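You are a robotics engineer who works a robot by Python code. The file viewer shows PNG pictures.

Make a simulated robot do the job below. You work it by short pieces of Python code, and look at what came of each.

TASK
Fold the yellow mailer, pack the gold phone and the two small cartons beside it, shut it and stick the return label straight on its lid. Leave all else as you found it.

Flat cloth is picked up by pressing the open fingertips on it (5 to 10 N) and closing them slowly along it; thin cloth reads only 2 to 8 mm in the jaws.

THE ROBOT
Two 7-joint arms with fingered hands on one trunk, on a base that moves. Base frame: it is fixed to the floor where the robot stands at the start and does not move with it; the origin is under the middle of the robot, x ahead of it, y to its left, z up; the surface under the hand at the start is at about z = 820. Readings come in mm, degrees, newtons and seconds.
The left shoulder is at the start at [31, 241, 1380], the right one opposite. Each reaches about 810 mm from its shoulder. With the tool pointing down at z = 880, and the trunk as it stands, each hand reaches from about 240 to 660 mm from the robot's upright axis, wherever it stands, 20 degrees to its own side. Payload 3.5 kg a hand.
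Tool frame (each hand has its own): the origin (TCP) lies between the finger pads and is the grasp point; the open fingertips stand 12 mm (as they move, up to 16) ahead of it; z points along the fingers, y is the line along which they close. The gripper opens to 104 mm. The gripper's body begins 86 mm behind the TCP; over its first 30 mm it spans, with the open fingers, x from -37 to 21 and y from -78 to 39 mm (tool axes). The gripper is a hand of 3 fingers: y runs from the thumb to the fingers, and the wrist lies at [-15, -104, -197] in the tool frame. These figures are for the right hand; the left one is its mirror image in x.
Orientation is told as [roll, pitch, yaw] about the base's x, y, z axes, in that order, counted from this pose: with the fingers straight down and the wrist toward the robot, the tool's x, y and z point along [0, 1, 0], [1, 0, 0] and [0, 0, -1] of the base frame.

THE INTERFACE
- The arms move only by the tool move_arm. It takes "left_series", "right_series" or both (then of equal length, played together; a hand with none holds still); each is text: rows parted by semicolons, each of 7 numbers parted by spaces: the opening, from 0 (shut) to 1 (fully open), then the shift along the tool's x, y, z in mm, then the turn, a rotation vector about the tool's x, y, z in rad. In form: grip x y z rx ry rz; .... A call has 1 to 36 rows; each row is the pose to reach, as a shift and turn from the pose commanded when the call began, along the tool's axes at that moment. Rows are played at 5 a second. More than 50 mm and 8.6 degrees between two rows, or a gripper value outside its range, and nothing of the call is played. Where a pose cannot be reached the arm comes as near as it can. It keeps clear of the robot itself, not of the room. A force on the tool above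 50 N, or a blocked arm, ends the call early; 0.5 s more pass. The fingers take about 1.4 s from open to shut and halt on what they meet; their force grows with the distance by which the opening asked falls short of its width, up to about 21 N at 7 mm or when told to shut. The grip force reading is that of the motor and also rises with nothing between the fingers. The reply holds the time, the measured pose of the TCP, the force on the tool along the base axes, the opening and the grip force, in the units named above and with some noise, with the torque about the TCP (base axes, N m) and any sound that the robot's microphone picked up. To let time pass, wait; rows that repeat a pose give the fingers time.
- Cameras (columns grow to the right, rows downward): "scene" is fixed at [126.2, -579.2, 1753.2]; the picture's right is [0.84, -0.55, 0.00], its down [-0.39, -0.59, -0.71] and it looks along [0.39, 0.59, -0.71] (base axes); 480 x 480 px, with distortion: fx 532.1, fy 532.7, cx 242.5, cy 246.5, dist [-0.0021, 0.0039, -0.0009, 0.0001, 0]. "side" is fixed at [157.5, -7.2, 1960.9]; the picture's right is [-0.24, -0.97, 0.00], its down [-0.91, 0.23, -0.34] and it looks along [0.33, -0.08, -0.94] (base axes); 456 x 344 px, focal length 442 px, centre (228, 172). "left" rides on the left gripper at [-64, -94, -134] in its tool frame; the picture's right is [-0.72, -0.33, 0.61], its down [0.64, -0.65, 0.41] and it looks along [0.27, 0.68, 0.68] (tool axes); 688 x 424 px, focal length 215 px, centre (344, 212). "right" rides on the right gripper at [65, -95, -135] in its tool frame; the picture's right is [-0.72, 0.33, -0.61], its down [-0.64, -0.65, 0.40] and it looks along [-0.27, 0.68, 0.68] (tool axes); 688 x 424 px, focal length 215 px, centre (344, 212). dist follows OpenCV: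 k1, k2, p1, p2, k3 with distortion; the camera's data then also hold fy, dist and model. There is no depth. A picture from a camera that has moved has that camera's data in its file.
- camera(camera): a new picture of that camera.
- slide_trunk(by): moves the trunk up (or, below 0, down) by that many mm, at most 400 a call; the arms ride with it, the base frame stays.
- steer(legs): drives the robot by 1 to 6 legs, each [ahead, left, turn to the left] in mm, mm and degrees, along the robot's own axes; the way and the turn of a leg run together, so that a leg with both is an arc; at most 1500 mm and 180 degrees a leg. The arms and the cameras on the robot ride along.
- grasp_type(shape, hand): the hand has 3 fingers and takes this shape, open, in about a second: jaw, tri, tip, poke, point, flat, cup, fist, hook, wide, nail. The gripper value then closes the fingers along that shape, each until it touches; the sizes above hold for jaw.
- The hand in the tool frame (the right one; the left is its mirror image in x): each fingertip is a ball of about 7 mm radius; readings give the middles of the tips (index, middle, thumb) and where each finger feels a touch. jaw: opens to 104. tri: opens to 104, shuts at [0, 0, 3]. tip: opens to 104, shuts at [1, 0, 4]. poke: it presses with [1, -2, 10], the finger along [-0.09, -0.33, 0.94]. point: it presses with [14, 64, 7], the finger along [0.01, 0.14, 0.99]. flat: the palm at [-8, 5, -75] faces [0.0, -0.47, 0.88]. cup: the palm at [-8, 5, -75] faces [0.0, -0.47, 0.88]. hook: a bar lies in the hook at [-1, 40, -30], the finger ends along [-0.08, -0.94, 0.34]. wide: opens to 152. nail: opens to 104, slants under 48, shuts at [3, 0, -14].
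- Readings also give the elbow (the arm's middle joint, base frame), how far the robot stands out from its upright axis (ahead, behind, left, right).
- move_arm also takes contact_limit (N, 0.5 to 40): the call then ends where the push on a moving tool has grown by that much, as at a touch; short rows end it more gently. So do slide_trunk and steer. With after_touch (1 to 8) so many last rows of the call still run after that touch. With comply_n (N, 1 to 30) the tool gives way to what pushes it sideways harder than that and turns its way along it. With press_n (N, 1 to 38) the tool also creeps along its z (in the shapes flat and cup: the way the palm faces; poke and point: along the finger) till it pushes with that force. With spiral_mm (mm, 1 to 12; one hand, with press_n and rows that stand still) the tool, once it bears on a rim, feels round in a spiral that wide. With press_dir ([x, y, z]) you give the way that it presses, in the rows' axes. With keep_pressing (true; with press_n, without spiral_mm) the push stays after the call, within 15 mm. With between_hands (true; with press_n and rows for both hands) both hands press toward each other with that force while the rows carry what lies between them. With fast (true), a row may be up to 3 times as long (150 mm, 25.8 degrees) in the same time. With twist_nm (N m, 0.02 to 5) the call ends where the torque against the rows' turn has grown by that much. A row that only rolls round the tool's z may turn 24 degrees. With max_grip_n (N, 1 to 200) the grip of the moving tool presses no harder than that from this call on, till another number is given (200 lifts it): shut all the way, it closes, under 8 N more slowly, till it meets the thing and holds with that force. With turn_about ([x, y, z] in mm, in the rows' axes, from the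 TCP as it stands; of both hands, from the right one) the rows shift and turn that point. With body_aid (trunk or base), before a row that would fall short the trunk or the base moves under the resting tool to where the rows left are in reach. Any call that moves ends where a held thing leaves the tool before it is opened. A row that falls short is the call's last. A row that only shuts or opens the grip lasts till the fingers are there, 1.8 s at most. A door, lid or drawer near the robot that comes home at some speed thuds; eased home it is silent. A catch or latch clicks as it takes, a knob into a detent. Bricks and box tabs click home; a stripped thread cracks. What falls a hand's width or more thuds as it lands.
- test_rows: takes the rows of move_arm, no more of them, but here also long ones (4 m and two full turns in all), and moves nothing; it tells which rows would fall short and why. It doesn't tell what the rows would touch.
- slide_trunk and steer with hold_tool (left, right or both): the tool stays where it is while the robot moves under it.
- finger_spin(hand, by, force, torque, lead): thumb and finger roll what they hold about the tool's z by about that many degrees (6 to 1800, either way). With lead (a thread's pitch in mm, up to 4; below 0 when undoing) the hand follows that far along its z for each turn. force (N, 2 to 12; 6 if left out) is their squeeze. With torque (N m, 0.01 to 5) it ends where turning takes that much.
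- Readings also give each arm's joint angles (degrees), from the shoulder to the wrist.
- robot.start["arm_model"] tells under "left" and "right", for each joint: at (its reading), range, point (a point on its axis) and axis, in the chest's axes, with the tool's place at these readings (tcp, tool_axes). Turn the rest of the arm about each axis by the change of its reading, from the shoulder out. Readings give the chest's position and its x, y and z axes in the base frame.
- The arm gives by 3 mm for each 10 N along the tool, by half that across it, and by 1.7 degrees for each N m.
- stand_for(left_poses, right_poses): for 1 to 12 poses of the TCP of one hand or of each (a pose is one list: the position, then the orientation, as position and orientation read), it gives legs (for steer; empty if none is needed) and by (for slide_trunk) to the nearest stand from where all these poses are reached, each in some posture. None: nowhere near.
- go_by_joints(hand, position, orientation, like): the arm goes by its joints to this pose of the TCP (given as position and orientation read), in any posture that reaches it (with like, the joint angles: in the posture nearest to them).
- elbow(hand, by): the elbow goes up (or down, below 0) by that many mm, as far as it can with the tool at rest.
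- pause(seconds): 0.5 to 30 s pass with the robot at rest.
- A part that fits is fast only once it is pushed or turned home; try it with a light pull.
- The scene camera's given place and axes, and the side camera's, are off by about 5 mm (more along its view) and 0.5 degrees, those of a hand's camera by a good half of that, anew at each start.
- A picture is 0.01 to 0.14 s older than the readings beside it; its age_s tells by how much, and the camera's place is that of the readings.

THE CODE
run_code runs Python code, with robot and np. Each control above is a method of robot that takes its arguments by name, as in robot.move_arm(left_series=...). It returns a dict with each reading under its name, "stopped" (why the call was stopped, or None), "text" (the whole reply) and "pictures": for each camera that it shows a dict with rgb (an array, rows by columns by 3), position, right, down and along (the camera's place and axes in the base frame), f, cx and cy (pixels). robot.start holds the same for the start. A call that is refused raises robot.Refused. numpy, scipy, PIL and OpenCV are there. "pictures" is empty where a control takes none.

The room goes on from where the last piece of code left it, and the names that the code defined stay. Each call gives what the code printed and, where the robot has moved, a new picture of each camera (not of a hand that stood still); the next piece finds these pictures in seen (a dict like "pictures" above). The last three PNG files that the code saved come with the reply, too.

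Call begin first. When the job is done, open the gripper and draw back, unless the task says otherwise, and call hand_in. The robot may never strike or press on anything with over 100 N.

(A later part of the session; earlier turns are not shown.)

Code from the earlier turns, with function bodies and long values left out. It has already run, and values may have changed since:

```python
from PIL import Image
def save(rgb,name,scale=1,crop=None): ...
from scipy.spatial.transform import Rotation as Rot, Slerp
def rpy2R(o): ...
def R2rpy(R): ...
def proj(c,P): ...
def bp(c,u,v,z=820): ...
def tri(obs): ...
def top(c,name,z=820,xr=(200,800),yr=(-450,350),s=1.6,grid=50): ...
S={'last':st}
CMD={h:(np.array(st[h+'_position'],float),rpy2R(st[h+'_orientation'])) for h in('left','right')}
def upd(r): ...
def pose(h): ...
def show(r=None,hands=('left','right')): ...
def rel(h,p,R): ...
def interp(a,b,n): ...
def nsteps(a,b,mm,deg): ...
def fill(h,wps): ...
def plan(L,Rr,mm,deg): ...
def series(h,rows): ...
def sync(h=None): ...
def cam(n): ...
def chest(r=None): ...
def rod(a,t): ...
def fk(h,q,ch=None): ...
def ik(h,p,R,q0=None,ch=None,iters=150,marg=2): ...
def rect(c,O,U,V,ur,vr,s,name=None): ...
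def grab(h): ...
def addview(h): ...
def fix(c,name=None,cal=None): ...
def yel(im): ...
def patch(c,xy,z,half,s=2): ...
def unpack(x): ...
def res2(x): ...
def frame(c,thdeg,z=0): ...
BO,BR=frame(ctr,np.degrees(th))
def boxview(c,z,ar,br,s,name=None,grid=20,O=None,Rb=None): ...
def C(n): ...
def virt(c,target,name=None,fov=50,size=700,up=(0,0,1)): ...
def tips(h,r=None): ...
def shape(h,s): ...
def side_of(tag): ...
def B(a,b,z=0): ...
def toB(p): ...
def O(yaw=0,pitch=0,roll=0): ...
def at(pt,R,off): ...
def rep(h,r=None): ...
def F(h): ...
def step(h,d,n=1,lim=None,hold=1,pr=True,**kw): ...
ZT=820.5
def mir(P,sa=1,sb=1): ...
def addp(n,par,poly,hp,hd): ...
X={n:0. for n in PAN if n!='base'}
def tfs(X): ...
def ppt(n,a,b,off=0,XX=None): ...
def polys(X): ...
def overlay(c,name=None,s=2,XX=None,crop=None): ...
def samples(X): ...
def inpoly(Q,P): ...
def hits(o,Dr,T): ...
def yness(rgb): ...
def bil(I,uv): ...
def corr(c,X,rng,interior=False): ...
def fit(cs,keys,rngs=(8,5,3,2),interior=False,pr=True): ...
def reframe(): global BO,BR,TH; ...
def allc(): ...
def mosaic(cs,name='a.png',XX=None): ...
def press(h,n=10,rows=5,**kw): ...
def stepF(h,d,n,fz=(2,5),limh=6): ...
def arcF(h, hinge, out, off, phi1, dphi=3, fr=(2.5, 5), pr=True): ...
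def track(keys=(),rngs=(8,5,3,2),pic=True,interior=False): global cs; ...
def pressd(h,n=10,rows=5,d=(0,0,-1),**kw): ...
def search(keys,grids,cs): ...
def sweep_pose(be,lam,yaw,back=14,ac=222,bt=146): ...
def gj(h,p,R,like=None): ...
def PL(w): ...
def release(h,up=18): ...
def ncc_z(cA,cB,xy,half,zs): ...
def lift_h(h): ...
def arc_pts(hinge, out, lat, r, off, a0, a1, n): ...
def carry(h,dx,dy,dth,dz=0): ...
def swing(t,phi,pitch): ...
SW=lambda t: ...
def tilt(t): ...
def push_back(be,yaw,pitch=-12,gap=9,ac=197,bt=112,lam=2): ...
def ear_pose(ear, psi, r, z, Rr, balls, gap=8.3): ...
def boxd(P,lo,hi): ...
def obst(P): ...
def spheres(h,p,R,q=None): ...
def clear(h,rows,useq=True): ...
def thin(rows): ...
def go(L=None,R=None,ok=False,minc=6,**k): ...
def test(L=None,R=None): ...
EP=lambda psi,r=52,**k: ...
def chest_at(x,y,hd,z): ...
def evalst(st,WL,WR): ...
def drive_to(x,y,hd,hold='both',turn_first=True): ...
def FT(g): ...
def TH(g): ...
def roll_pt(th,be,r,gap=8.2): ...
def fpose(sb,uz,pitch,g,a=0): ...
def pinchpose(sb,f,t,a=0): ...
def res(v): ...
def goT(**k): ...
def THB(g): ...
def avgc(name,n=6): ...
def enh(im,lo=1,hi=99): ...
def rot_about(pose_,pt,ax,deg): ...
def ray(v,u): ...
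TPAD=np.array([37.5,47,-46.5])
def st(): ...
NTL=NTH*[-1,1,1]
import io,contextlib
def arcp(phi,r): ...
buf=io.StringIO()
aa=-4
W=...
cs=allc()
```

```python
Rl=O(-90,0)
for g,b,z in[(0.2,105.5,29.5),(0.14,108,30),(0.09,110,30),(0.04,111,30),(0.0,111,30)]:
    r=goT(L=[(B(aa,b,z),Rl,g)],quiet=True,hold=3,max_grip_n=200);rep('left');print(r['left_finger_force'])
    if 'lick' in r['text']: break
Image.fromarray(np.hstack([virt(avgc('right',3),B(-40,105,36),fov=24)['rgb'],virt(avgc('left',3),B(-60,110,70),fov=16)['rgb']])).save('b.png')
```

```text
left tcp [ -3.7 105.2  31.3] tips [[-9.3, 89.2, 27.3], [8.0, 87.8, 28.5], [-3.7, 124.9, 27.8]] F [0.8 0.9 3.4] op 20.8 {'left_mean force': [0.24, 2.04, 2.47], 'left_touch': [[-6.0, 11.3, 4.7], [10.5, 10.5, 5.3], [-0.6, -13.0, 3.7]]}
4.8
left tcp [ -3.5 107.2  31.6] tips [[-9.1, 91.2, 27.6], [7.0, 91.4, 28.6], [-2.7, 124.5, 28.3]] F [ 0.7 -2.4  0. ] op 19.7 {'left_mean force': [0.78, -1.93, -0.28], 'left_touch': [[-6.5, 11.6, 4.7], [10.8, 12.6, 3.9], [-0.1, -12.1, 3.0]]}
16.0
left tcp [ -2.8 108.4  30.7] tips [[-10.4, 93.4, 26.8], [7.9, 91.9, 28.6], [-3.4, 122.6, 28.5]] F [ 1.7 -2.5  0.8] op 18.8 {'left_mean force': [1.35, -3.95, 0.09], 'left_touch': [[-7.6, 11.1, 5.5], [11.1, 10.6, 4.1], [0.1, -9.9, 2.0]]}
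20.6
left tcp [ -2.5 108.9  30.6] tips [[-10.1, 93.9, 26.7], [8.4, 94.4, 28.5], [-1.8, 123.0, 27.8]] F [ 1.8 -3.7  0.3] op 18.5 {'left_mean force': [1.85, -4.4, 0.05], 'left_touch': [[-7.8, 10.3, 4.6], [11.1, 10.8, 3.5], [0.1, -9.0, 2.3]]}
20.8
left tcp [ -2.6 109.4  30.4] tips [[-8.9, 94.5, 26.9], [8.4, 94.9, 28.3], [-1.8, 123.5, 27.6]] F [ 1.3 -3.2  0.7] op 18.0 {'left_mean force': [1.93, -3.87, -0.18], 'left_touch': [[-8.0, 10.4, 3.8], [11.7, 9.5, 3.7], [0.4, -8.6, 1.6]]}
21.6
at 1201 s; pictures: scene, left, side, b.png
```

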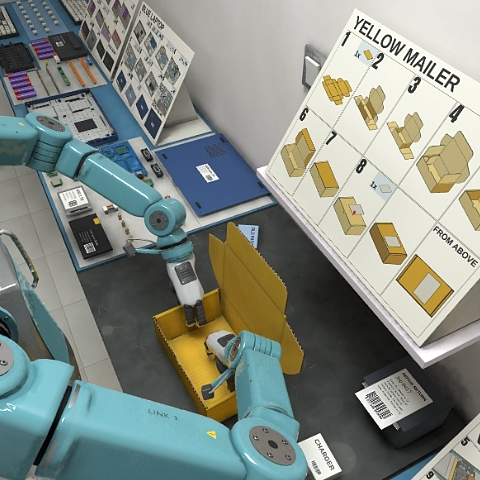

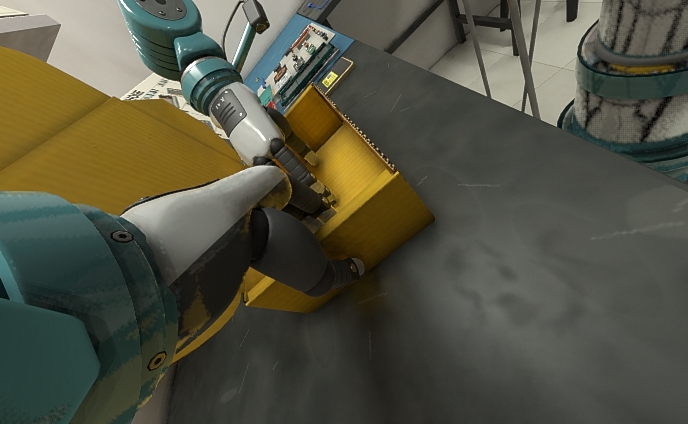

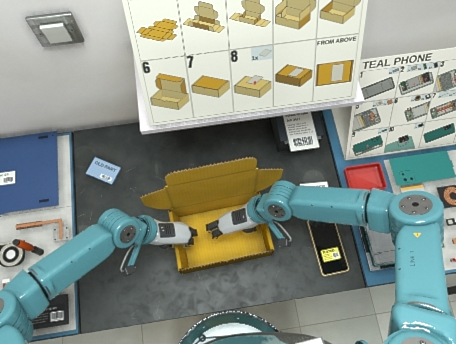

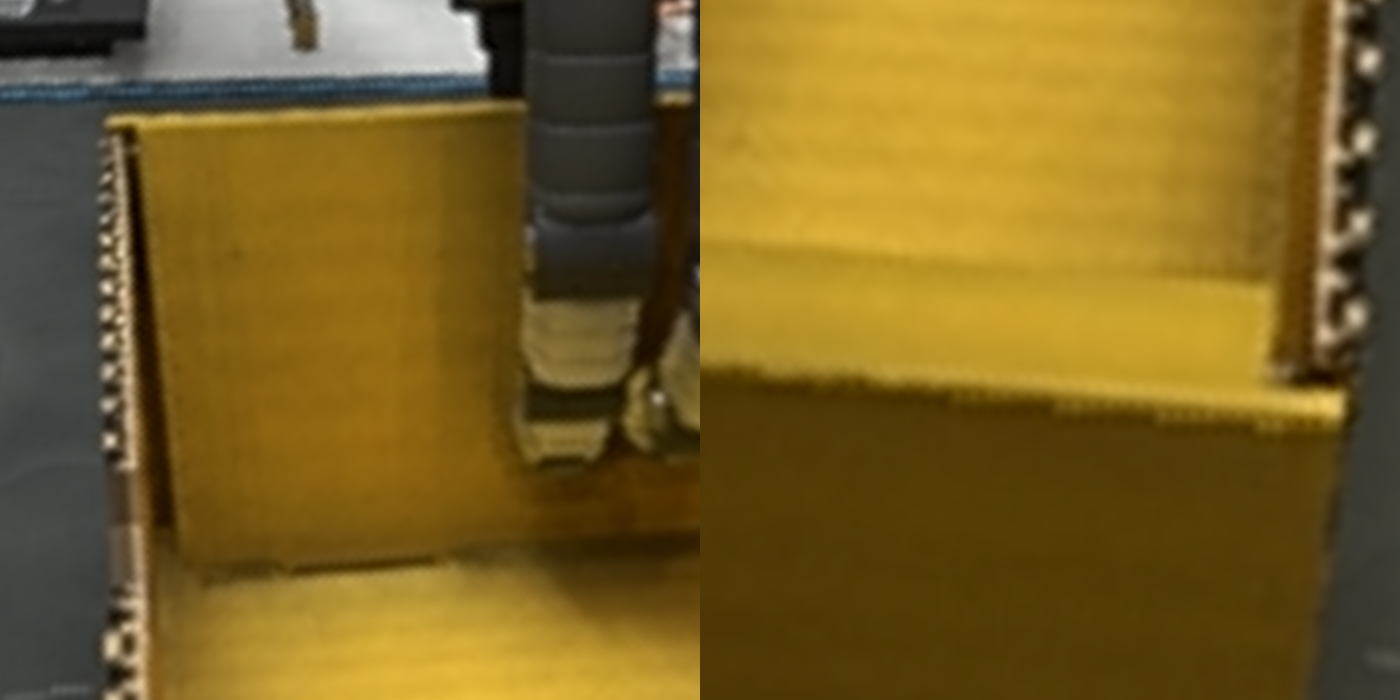

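```python
sync('left');p,R=CMD['left'];th0=p+R@THB(0.17)+BR@[0,1,0]
for pt in(-2,-4,-6,-8,-10):
    Rl=O(-90,pt);r=goT(L=[(at(th0+[0,0,0.3],Rl,THB(0.15)),Rl,0.0)],hold=3,quiet=True);rep('left');print(r['left_finger_force'])
    if 'lick' in r['text'] or r['left_opening']<10: break
Image.fromarray(np.hstack([virt(avgc('right',3),B(-40,105,36),fov=24)['rgb'],virt(avgc('left',3),B(-60,110,70),fov=16)['rgb']])).save('b.png')
```

```text
left tcp [ -4.1 112.6  30.8] tips [[-10.0, 102.0, 27.8], [5.1, 100.4, 29.9], [-4.8, 124.6, 28.0]] F [-0.  -2.1  0.2] op 13.7 {'left_mean force': [0.86, -3.14, 0.27], 'left_touch': [[-5.9, 7.5, 3.3], [10.0, 6.1, 1.7], [0.1, -7.0, 1.9]]}
21.0
left tcp [ -3.8 114.   30.9] tips [[-9.4, 106.1, 27.9], [7.2, 105.2, 30.5], [-4.0, 123.5, 28.7]] F [-0.8  2.3  0.3] op 9.7 {'left_mean force': [-0.71, 0.93, 0.2], 'left_touch': [[-5.4, 4.1, 3.1], [11.5, 3.3, 1.5], [0.4, -4.9, 1.7]]}
21.0
at 1203 s; pictures: scene, left, side, b.png
```

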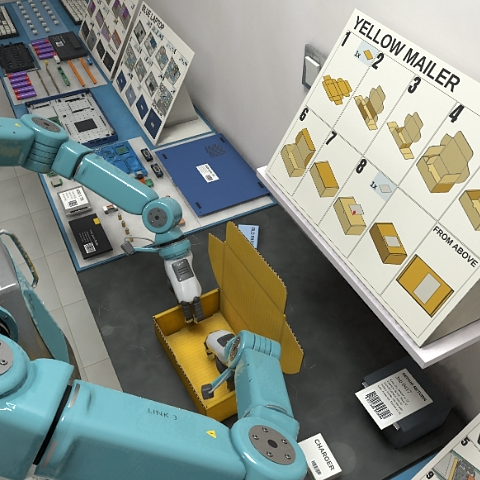

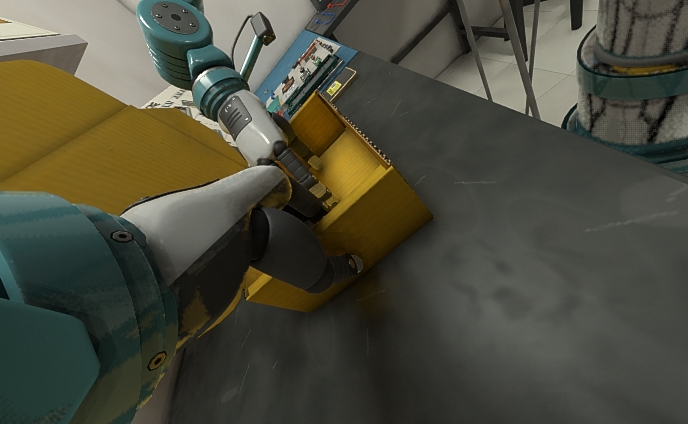

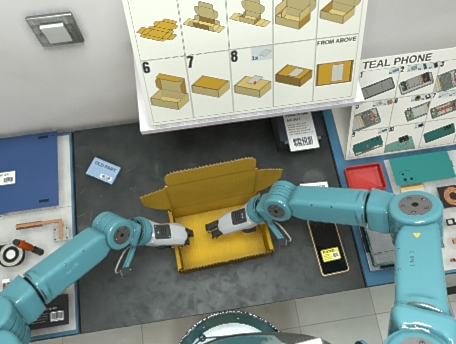

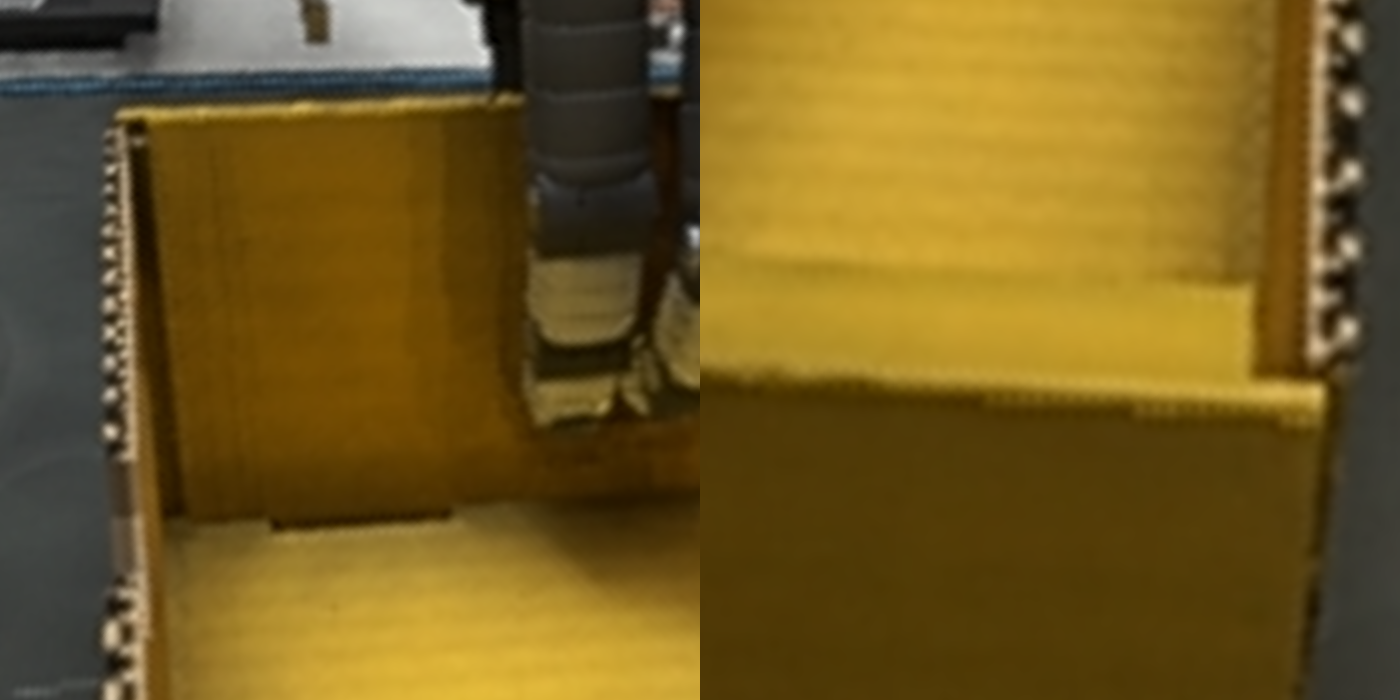

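```python
sync('left');p,R=CMD['left'];th0=p+R@THB(0.08)+BR@[0,-1.5,0]
clicked=False
for pt,dz in[(-1,0),(2,0),(5,-0.5),(8,-1),(11,-2)]:
    Rl=O(-90,pt);r=goT(L=[(at(th0+[0,0,dz],Rl,THB(0.08)),Rl,0.0)],hold=3,quiet=True,max_grip_n=14);rep('left');print(r['left_finger_force'])
    if 'lick' in r['text']: clicked=True;break
Image.fromarray(np.hstack([virt(avgc('right',3),B(-40,105,36),fov=24)['rgb'],virt(avgc('left',3),B(-60,110,70),fov=16)['rgb']])).save('b.png')
```

```text
left tcp [ -2.8 112.5  31.1] tips [[-9.0, 104.1, 27.8], [9.0, 103.9, 29.4], [-3.2, 125.0, 27.6]] F [-0.   2.8 -0.3] op 8.5 {'left_mean force': [-0.11, 2.71, 0.04], 'left_touch': [[-5.7, 3.2, 3.0], [11.7, 3.0, 1.8], [-0.4, -6.8, 3.1]]}
14.2
left tcp [ -3.  112.3  30.8] tips [[-9.0, 105.8, 27.7], [8.5, 104.7, 29.4], [-3.4, 125.0, 28.0]] F [2.7 0.8 0.1] op 8.4 {'left_mean force': [1.01, 1.55, 0.12], 'left_touch': [[-5.6, 3.6, 3.7], [11.9, 2.0, 1.4], [0.1, -7.2, 1.6]]}
14.2
left tcp [ -3.1 112.   31.5] tips [[-9.1, 105.6, 28.1], [8.5, 104.5, 29.8], [-3.5, 124.8, 29.3]] F [1.9 1.3 0. ] op 8.9 {'left_mean force': [2.16, 1.71, 0.06], 'left_touch': [[-6.1, 3.5, 2.6], [11.4, 2.3, 1.2], [0.0, -7.3, 2.0]]}
13.9
left tcp [ -4.2 110.7  29.8] tips [[-11.1, 103.5, 25.5], [7.3, 103.2, 27.6], [-4.7, 123.6, 28.3]] F [2.8 3.9 1. ] op 9.9 {'left_mean force': [2.09, 2.86, 1.06], 'left_touch': [[-5.9, 3.3, 3.3], [11.1, 3.0, 0.9], [0.0, -7.1, 1.9]]}
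13.6
  !! left off by 3.8 mm 0.7 deg [-0.3 -1.6  3.5]
  ** heard: click, click
  >> ['heard: click, click']
left tcp [ -4.  110.5  29.3] tips [[-9.7, 104.1, 24.6], [6.7, 103.1, 27.4], [-4.5, 123.4, 28.4]] F [1.8 2.6 2. ] op 10.0 {'left_mean force': [1.25, 2.29, 3.36], 'left_touch': [[-5.7, 2.9, 2.9], [11.2, 3.9, 0.9], [-0.3, -6.6, 2.3]]}
13.9
at 1208 s; pictures: scene, left, side, b.png
```

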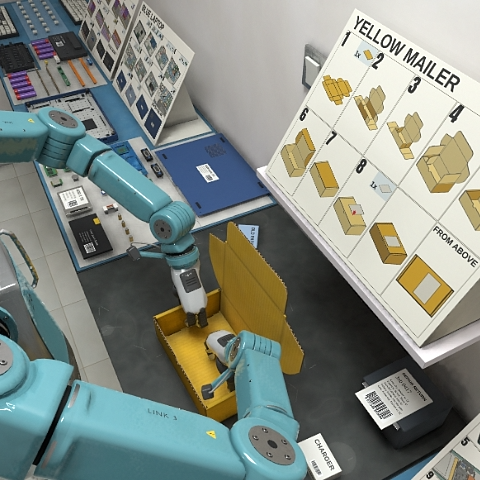

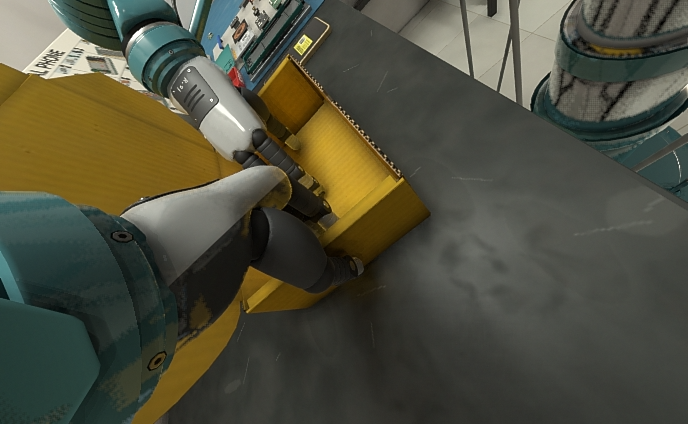

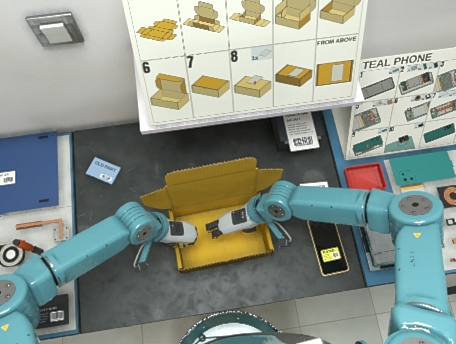

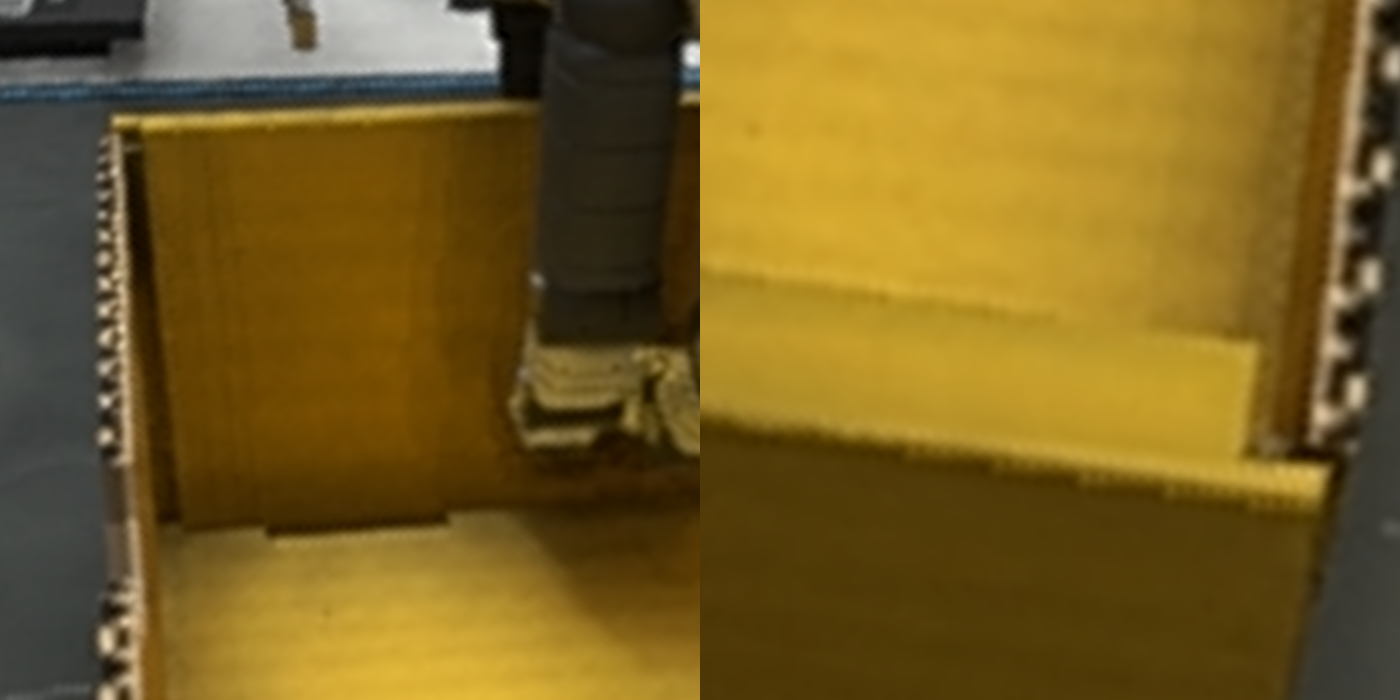

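```python
Rl=O(-90,14);r=goT(L=[(at(th0+[0,0,-4],Rl,THB(0.08)),Rl,0.0)],hold=2,quiet=True);rep('left')
upd(robot.pause(seconds=20))
sync('left')
r=goT(L=[(CMD['left'][0]+[0,0,1],None,0.35)],hold=5,quiet=True,max_grip_n=200);rep('left')
goT(L=[(B(-4,112,50),O(-90,5)),(B(-4,112,120),O(-90,0))],quiet=True,hold=1)
upd(robot.pause(seconds=3))
X.update(sideL=90,stripL=90,inL=90,eFL=90,eBL=90,eFR=90,eBR=90)
track(['front','back','lid','sideL','sideR'],(5,3,2));reframe()
Image.fromarray(np.hstack([virt(avgc('right',3),B(-30,105,36),fov=28)['rgb'],virt(avgc('left',3),B(0,-105,36),fov=30)['rgb']])).save('b.png')
```

```text
!! left off by 5.7 mm 0.9 deg [ 0.9 -1.3  5.4]
left tcp [ -2.8 110.8  28.6] tips [[-8.9, 104.9, 24.4], [7.9, 104.9, 26.0], [-2.6, 124.0, 28.3]] F [0.1 2.6 7.5] op 9.9 {'left_mean force': [0.86, 3.36, 7.8], 'left_touch': [[-6.0, 1.9, 1.9], [10.9, 2.5, 1.9], [-0.4, -8.0, 1.1]]}
  ** heard: click, click
  >> ['heard: click, click']
left tcp [ -3.2 112.3  26.8] tips [[-9.6, 89.4, 16.5], [8.9, 88.9, 17.4], [-3.1, 139.1, 30.9]] F [ 0.3 -0.4  0.9] op 37.4 {'left_mean force': [0.36, 0.32, 0.69]}
  !! left off by 3.9 mm 0.5 deg [-2.6  0.1 -2.9]
fit {'x': 395.5, 'y': -55.1, 'th': -2.5, 'front': 87.9, 'back': 87.4, 'lid': -1.4, 'sideL': 87.8, 'sideR': 88.6} [215, 210, 117, 130] med 0.29
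at 1235 s; pictures: scene, left, side, a.png, b.png
```

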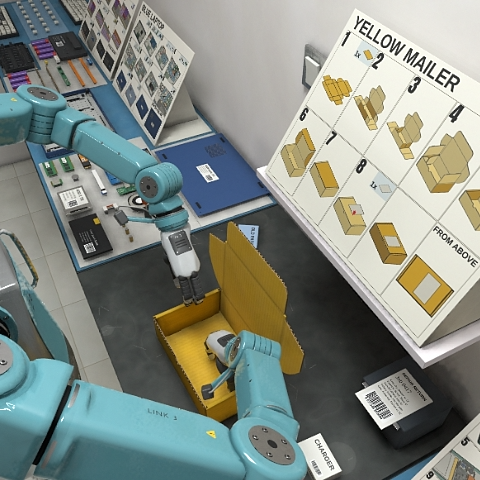

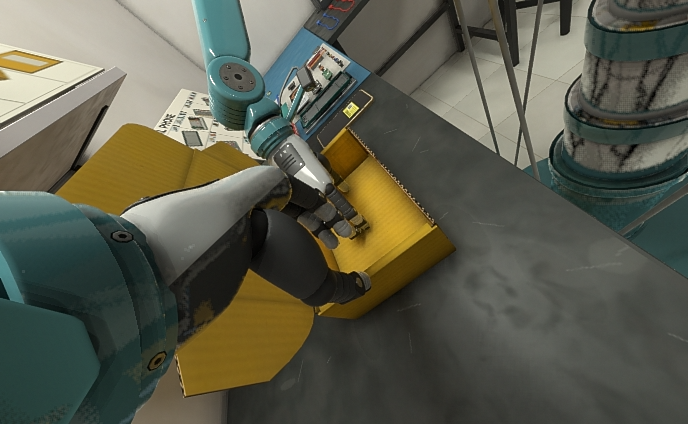

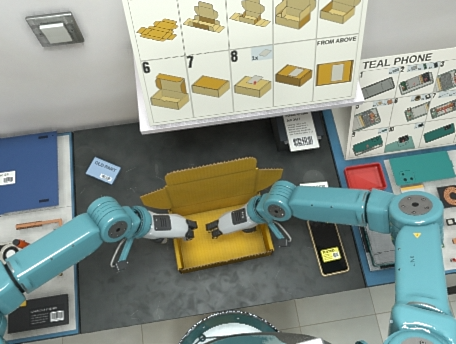

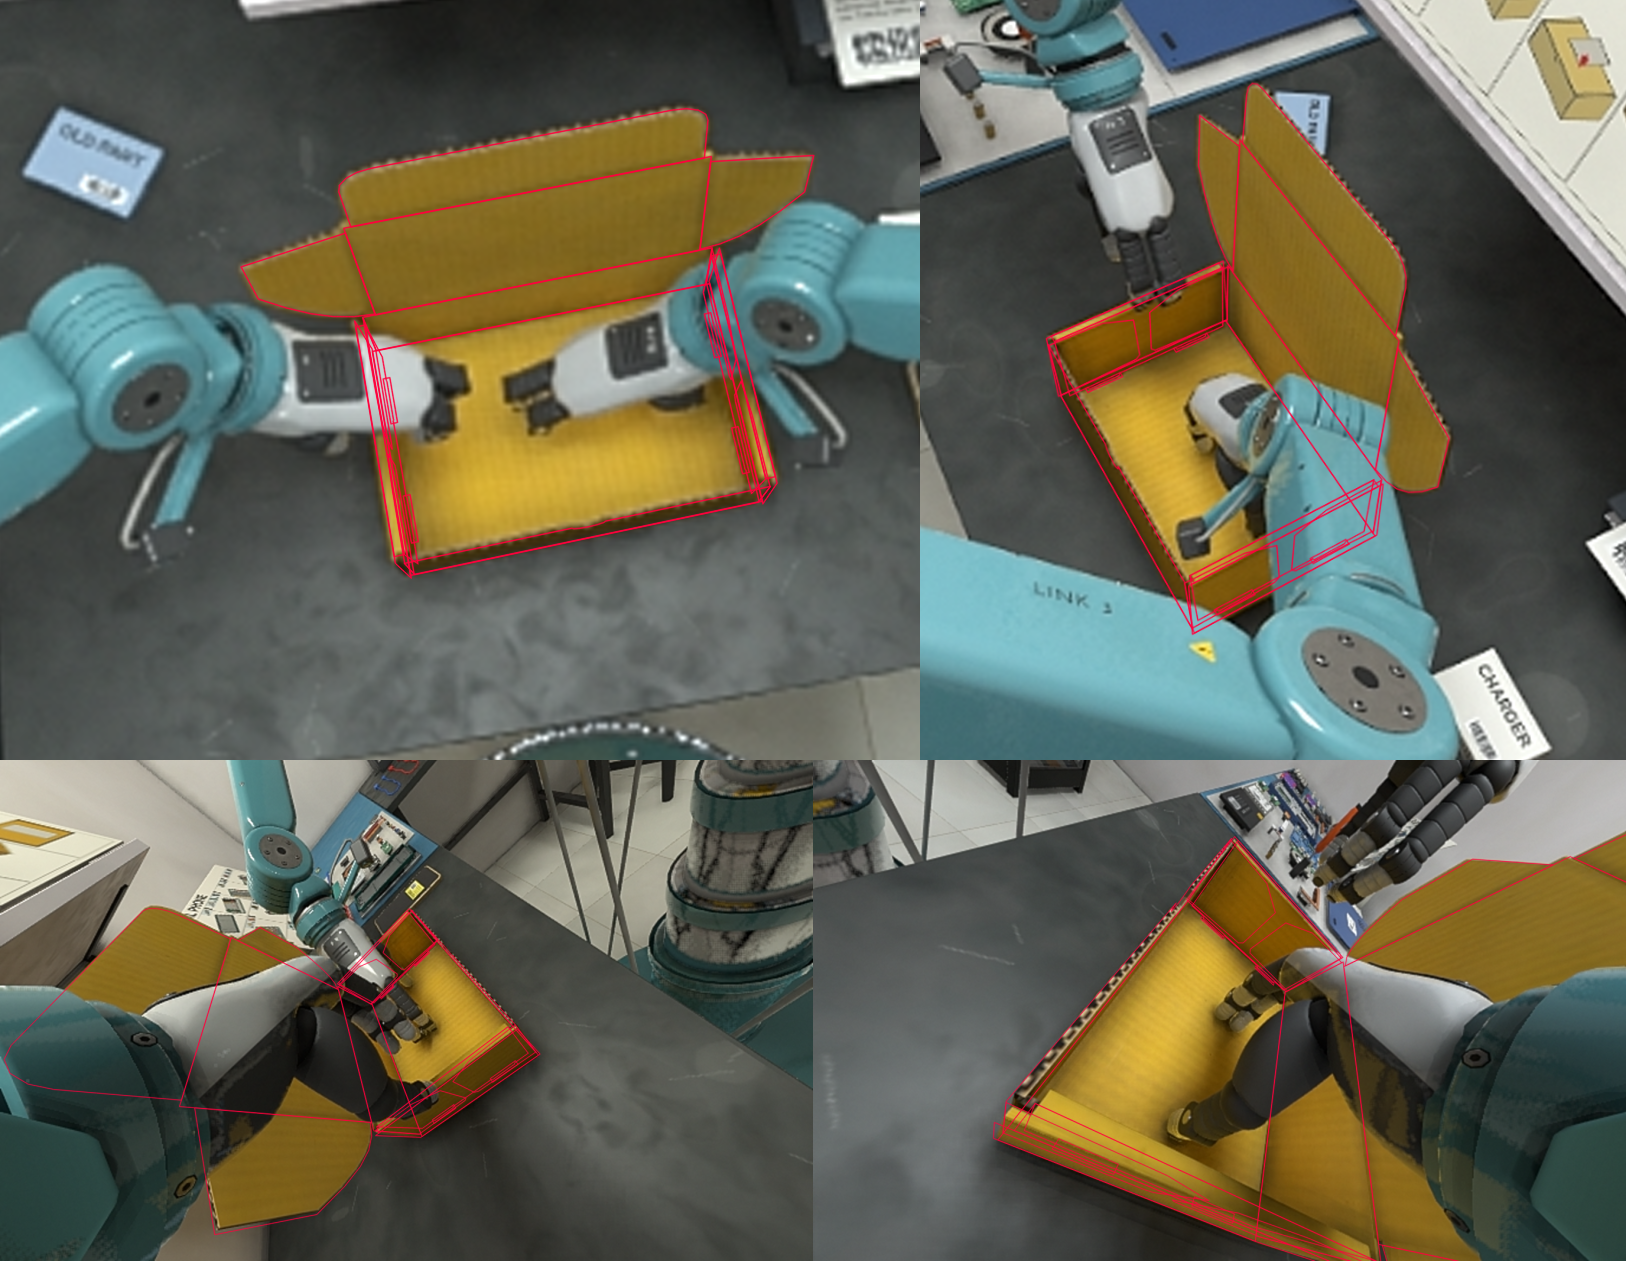

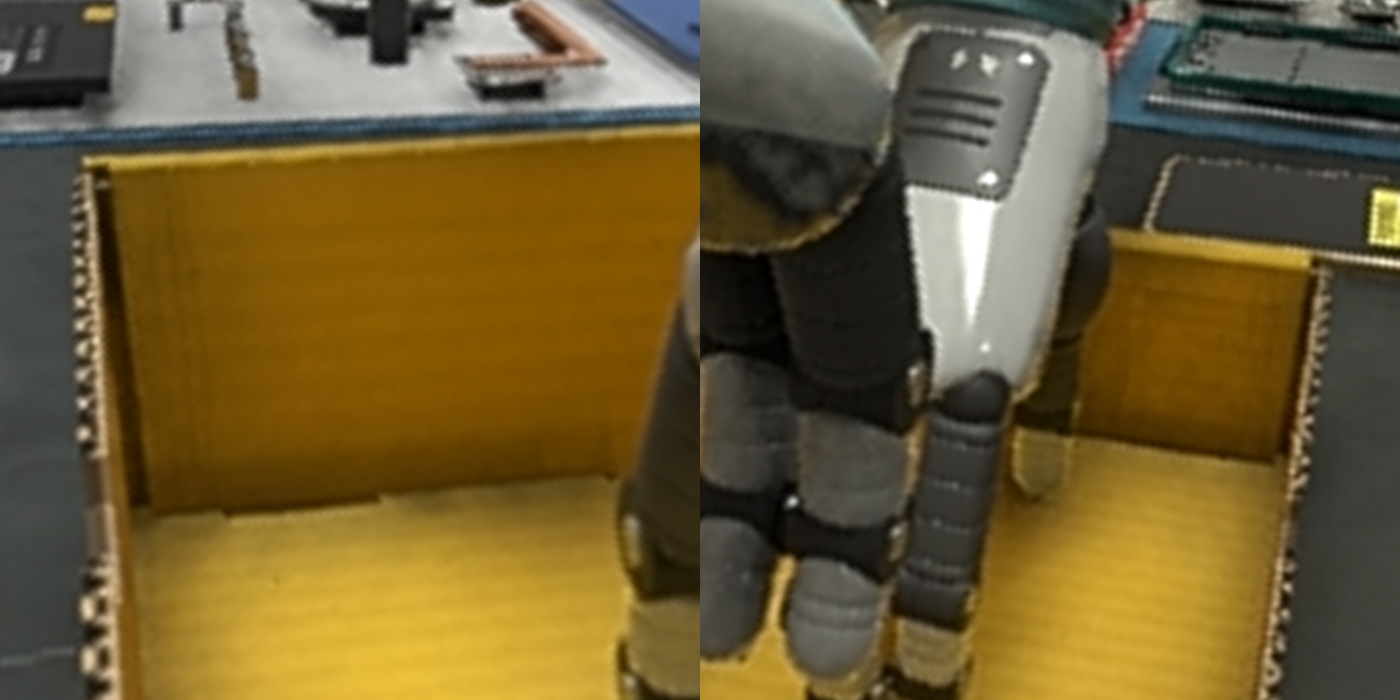

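```python
go(L=[(B(0,165,140),O(-90,-15))],quiet=True)
shape('left','flat');sync('left')
TPL=TPAD*[-1,1,1];Rl=Rot.from_rotvec(BR[:,1]*np.radians(8)).as_matrix()@O(-90,-15)
goT(L=[(at(B(-15,109.5,110),Rl,TPL),Rl),(at(B(-15,109.5,84),Rl,TPL),Rl)],quiet=True,hold=1);rep('left')
buf=io.StringIO()
with contextlib.redirect_stdout(buf):
    for i in range(22):
        r=goT(L=[(CMD['left'][0]+[0,0,-2]+BR@[0,0.3 if F('left')[2]>8 else 0,0],)],hold=1,quiet=True)
        print('@',i,np.round(toB(r['left_position']),1),np.round(F('left')@BR,1),r.get('left_touch'))
        if F('left')[2]>29 or r['stopped']: break
print('\n'.join(l for l in buf.getvalue().split('\n') if '!!' not in l))
Image.fromarray(np.hstack([virt(avgc('right',3),B(-30,105,36),fov=28)['rgb'],virt(avgc('left',3),B(-50,110,70),fov=25)['rgb']])).save('b.png')
```

```text
!! left off by 3.3 mm 0.5 deg [ 1.  -0.2 -3.2]
  !! left off by 4.0 mm 0.5 deg [-3.6 -1.   1.5]
left tcp [ 10.7 141.7  23.8] tips [[6.2, 55.5, 74.3], [27.8, 44.2, 67.8], [-20.6, 98.9, 89.8]] F [ 0.4  0.4 -0.3] op 0.1 {}
@ 0 [ 11.4 142.   23.2] [ 0.5  0.1 -0.3] None
@ 1 [ 11.5 141.6  20.5] [ 0.4 -1.   0. ] None
@ 2 [ 11.4 142.4  17.2] [-0.3  0.5  0.4] None
@ 3 [ 10.8 140.3  14.8] [ 0.3 -0.4  0. ] None
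@ 4 [ 10.9 141.9  12.3] [0.1 0.2 1.1] [None, None, [-36.4, 44.1, -46.3]]
@ 5 [ 12.5 140.9  12.8] [-0.4 -0.8  2.2] [None, None, [-35.7, 44.4, -47.0]]
@ 6 [ 10.9 140.8  11.6] [-0.2  0.5  4.3] [None, None, [-36.9, 43.5, -48.3]]
@ 7 [ 10.6 141.1  11.2] [-0.7 -2.1  7.2] [None, None, [-36.9, 44.9, -48.0]]
@ 8 [ 10.6 140.8  10.3] [-0.9 -0.3 10.5] [None, None, [-34.4, 45.2, -48.3]]
@ 9 [ 12.9 138.5  10.8] [-0.5 -2.5 13. ] [None, None, [-37.0, 43.6, -48.2]]
@ 10 [ 12.5 139.4   9.6] [-0.4 -1.8 13.2] [None, None, [-36.7, 45.2, -49.6]]
@ 11 [ 12.1 139.1   8.6] [-1.7 -0.8 17.6] [None, None, [-36.8, 43.8, -49.3]]
@ 12 [ 12.7 138.9   8.4] [-1.4 -1.4 21.6] [None, None, [-37.0, 44.1, -49.5]]
@ 13 [ 12.7 138.4   7.7] [-1.6 -1.8 23. ] [None, None, [-37.4, 43.9, -49.5]]
@ 14 [ 12.4 138.1   7.6] [-1.8 -1.  27.9] [None, None, [-37.2, 44.0, -49.3]]
@ 15 [ 12.  138.7   7.5] [-2.9 -1.1 27.5] [None, None, [-36.8, 43.9, -49.8]]
@ 16 [ 11.8 138.8   7.2] [-4.6 -2.9 32. ] [None, None, [-37.2, 43.9, -49.6]]
at 1252 s; pictures: scene, left, side, b.png
```

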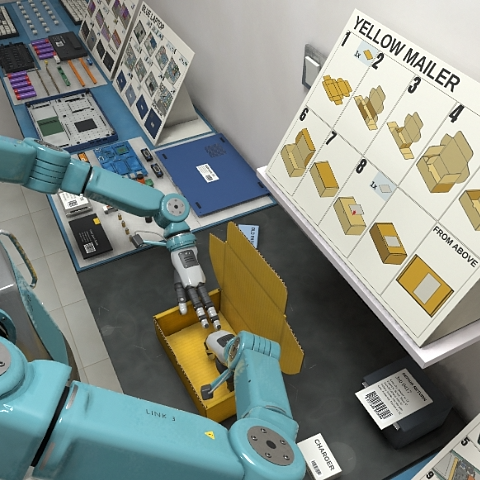

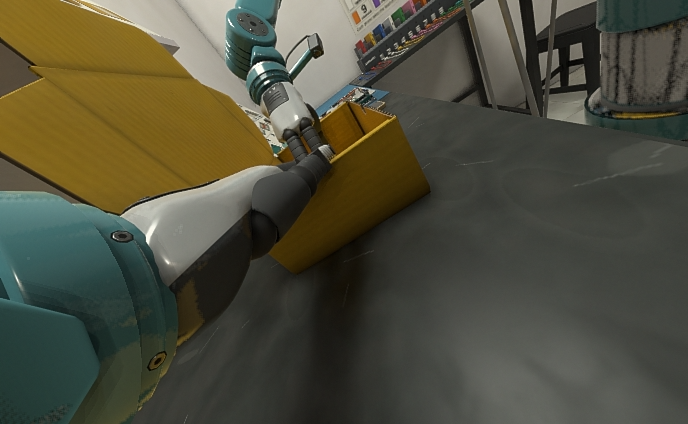

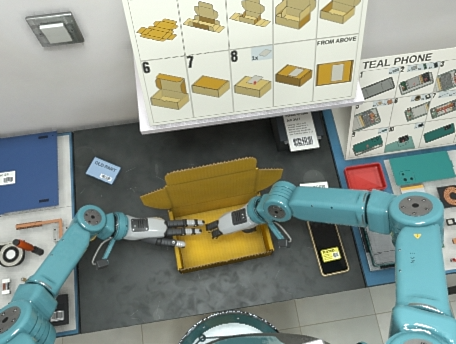

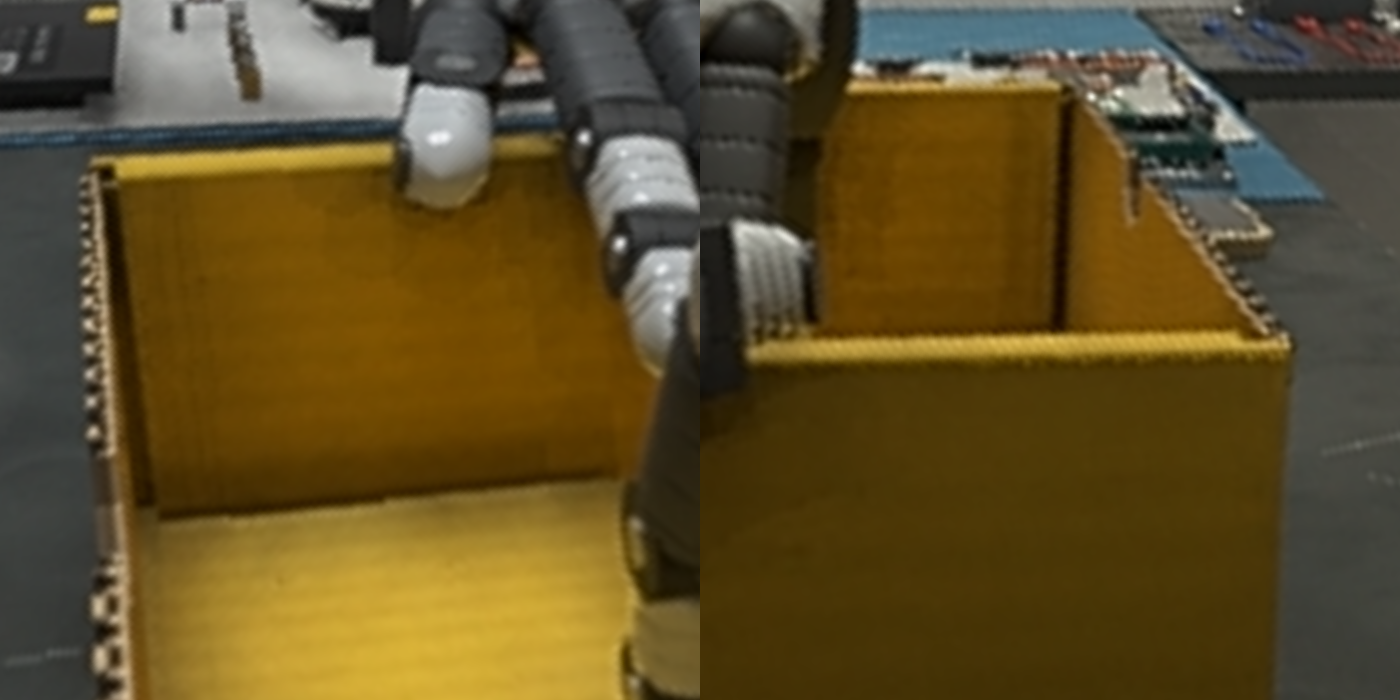

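```python
r=upd(robot.pause(seconds=30));print([l for l in r['text'].split('\n') if 'heard' in l])
buf=io.StringIO()
goT(L=[(CMD['left'][0]+[0,0,42],)],mm=5,hold=2,quiet=True)
r=upd(robot.pause(seconds=3));print([l for l in r['text'].split('\n') if 'heard' in l])
im1=virt(avgc('right',3),B(-30,105,36),fov=28)['rgb']
goT(L=[(CMD['left'][0]+[0,0,50],),(B(0,200,140),O(-70,0))],quiet=True)
shape('left','jaw');sync('left')
release('right',25)
goT(R=[(B(0,-35,125),O(80,0)),(np.array([320,-290,ZT+130]),O(60,0),1.0)],quiet=True,hold=2)
track(['front','back','lid','sideL','sideR'],(5,3,2),pic=False);reframe()
cr=avgc('right',3);cl=avgc('left',3)
im2=virt(cl,B(0,-105,36),fov=30)['rgb']
Image.fromarray(np.hstack([im1,im2])).save('b.png')
```

```text
[]
  !! left off by 3.4 mm 0.5 deg [-2.9 -1.4  1.2]
[]
fit {'x': 395.9, 'y': -56.2, 'th': -2.5, 'front': 87.2, 'back': 87.3, 'lid': -1.2, 'sideL': 86.7, 'sideR': 90.1} [267, 255, 135, 213] med 0.38
at 1302 s; pictures: scene, right, left, side, b.png
```

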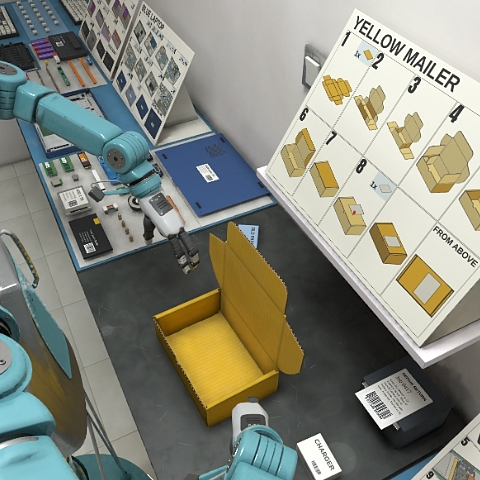

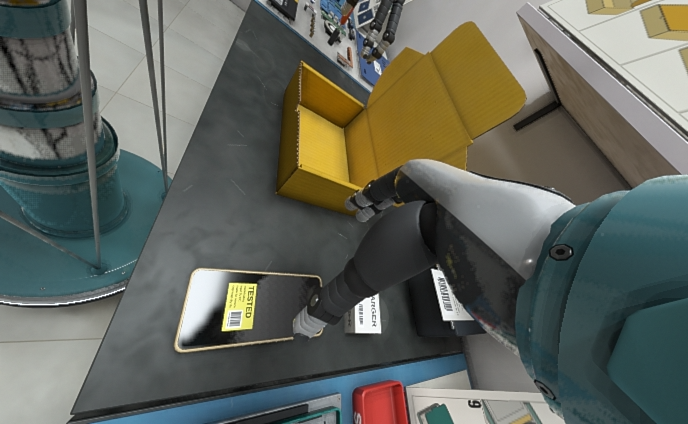

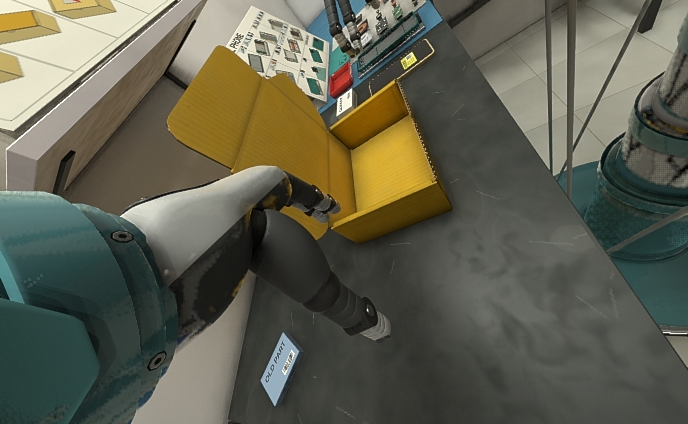

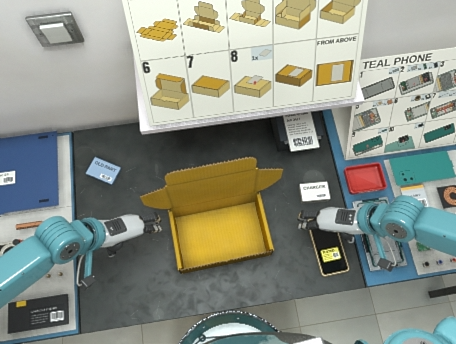

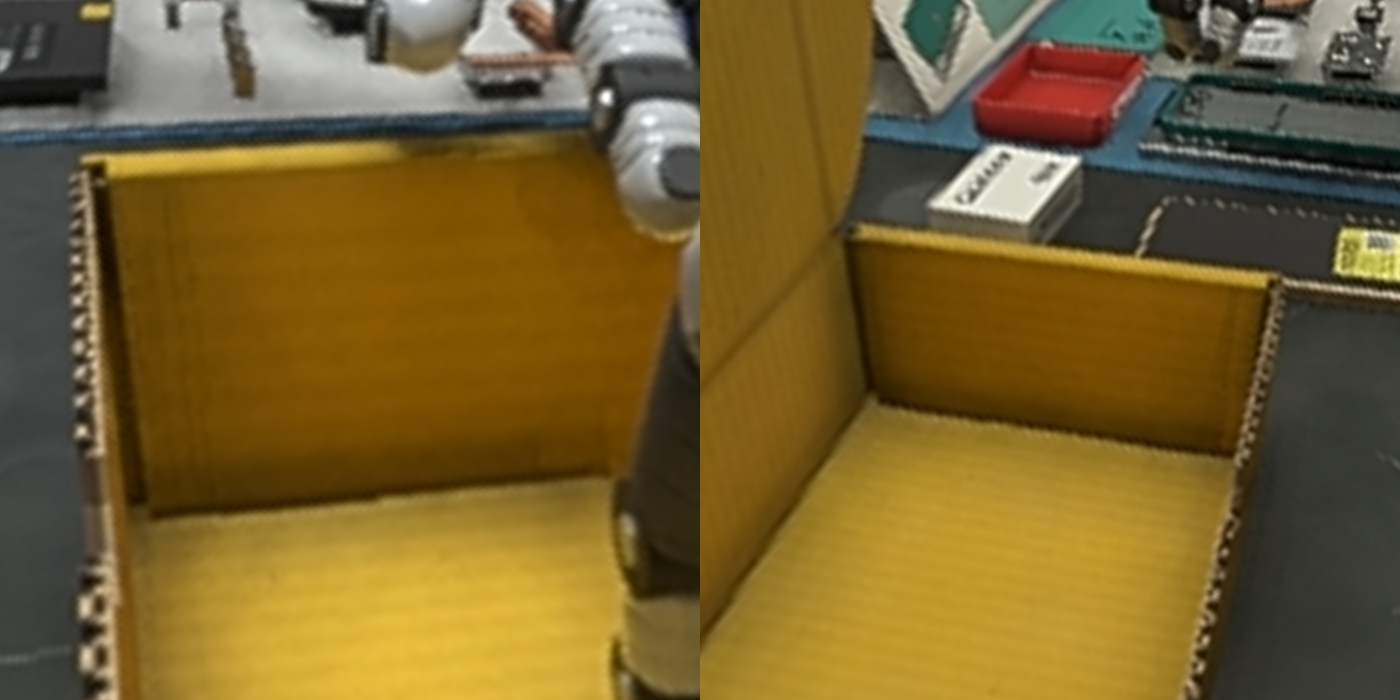

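```python
import inspect
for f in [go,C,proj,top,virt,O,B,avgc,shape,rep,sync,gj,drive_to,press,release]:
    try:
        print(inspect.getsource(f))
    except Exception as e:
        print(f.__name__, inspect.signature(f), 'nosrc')
cs=allc()
print(type(cs), cs.keys() if hasattr(cs,'keys') else len(cs))
```

```text
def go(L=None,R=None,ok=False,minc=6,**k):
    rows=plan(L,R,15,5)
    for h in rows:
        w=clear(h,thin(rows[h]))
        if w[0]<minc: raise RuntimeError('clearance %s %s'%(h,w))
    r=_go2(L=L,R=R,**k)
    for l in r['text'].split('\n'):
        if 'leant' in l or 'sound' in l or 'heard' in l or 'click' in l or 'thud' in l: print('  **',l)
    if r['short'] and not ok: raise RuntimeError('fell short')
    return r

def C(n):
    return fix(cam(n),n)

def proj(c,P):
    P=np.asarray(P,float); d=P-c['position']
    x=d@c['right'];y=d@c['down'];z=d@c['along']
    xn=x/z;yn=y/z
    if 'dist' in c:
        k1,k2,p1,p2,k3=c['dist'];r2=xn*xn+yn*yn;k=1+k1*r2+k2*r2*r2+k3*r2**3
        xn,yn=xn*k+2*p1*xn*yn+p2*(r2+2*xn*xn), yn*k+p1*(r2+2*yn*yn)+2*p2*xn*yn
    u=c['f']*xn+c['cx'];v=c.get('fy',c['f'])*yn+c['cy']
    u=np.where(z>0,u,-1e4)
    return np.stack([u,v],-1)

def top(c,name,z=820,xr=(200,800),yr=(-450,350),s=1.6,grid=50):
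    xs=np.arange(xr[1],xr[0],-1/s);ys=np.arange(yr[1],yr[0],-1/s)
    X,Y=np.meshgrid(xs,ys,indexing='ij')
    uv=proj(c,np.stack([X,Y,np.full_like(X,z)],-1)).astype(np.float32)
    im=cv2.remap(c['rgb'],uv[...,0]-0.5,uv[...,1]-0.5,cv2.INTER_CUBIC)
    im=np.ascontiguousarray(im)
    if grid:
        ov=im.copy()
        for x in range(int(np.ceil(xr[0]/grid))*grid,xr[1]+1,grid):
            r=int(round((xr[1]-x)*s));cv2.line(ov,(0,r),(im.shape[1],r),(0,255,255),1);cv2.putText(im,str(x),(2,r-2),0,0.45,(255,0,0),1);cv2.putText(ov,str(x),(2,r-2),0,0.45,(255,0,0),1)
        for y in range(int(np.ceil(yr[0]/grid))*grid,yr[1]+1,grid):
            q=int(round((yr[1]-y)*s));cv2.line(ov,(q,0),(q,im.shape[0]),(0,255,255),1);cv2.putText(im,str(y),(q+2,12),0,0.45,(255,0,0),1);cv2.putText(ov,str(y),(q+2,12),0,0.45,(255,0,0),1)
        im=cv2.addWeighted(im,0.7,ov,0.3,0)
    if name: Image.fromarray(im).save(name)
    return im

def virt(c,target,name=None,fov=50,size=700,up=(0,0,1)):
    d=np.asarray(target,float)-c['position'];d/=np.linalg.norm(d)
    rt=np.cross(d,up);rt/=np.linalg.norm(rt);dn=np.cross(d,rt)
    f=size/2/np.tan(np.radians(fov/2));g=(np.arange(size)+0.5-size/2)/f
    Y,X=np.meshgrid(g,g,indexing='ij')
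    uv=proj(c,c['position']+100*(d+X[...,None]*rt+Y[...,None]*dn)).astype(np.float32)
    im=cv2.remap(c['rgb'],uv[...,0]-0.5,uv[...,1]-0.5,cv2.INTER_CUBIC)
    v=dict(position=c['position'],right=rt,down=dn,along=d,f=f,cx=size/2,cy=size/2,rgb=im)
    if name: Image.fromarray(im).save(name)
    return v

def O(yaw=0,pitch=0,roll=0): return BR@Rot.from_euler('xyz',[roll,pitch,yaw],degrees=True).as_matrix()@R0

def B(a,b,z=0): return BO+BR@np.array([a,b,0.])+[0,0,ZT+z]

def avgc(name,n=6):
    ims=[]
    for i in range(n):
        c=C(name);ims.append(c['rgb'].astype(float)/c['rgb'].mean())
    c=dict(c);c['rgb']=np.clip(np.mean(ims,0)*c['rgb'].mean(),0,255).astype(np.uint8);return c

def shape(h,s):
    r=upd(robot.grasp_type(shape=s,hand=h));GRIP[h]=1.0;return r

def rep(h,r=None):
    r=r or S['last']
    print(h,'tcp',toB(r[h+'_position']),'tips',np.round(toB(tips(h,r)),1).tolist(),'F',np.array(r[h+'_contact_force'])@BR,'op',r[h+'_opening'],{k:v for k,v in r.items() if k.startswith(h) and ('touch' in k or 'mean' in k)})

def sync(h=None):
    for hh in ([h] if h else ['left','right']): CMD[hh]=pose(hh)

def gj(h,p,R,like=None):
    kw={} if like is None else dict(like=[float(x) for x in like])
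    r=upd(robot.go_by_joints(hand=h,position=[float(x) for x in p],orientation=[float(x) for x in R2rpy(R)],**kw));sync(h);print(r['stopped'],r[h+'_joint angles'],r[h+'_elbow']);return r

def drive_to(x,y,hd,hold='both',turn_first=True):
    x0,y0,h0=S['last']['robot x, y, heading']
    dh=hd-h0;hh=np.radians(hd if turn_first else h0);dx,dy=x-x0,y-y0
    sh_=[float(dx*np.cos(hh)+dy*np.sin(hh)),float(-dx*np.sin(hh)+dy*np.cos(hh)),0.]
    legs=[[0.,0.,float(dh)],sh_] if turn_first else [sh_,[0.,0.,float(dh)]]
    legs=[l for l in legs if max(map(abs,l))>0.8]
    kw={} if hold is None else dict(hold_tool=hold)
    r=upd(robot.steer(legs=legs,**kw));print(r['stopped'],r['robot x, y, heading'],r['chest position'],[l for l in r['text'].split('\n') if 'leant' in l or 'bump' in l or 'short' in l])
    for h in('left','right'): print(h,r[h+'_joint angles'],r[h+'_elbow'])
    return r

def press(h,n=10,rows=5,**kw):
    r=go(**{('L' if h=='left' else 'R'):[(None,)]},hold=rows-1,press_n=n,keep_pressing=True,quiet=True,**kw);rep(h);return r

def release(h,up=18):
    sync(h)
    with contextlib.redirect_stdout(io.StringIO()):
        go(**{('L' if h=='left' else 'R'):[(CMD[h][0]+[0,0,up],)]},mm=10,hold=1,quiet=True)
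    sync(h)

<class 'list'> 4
at 1305 s; pictures: none, as the robot has not moved
```

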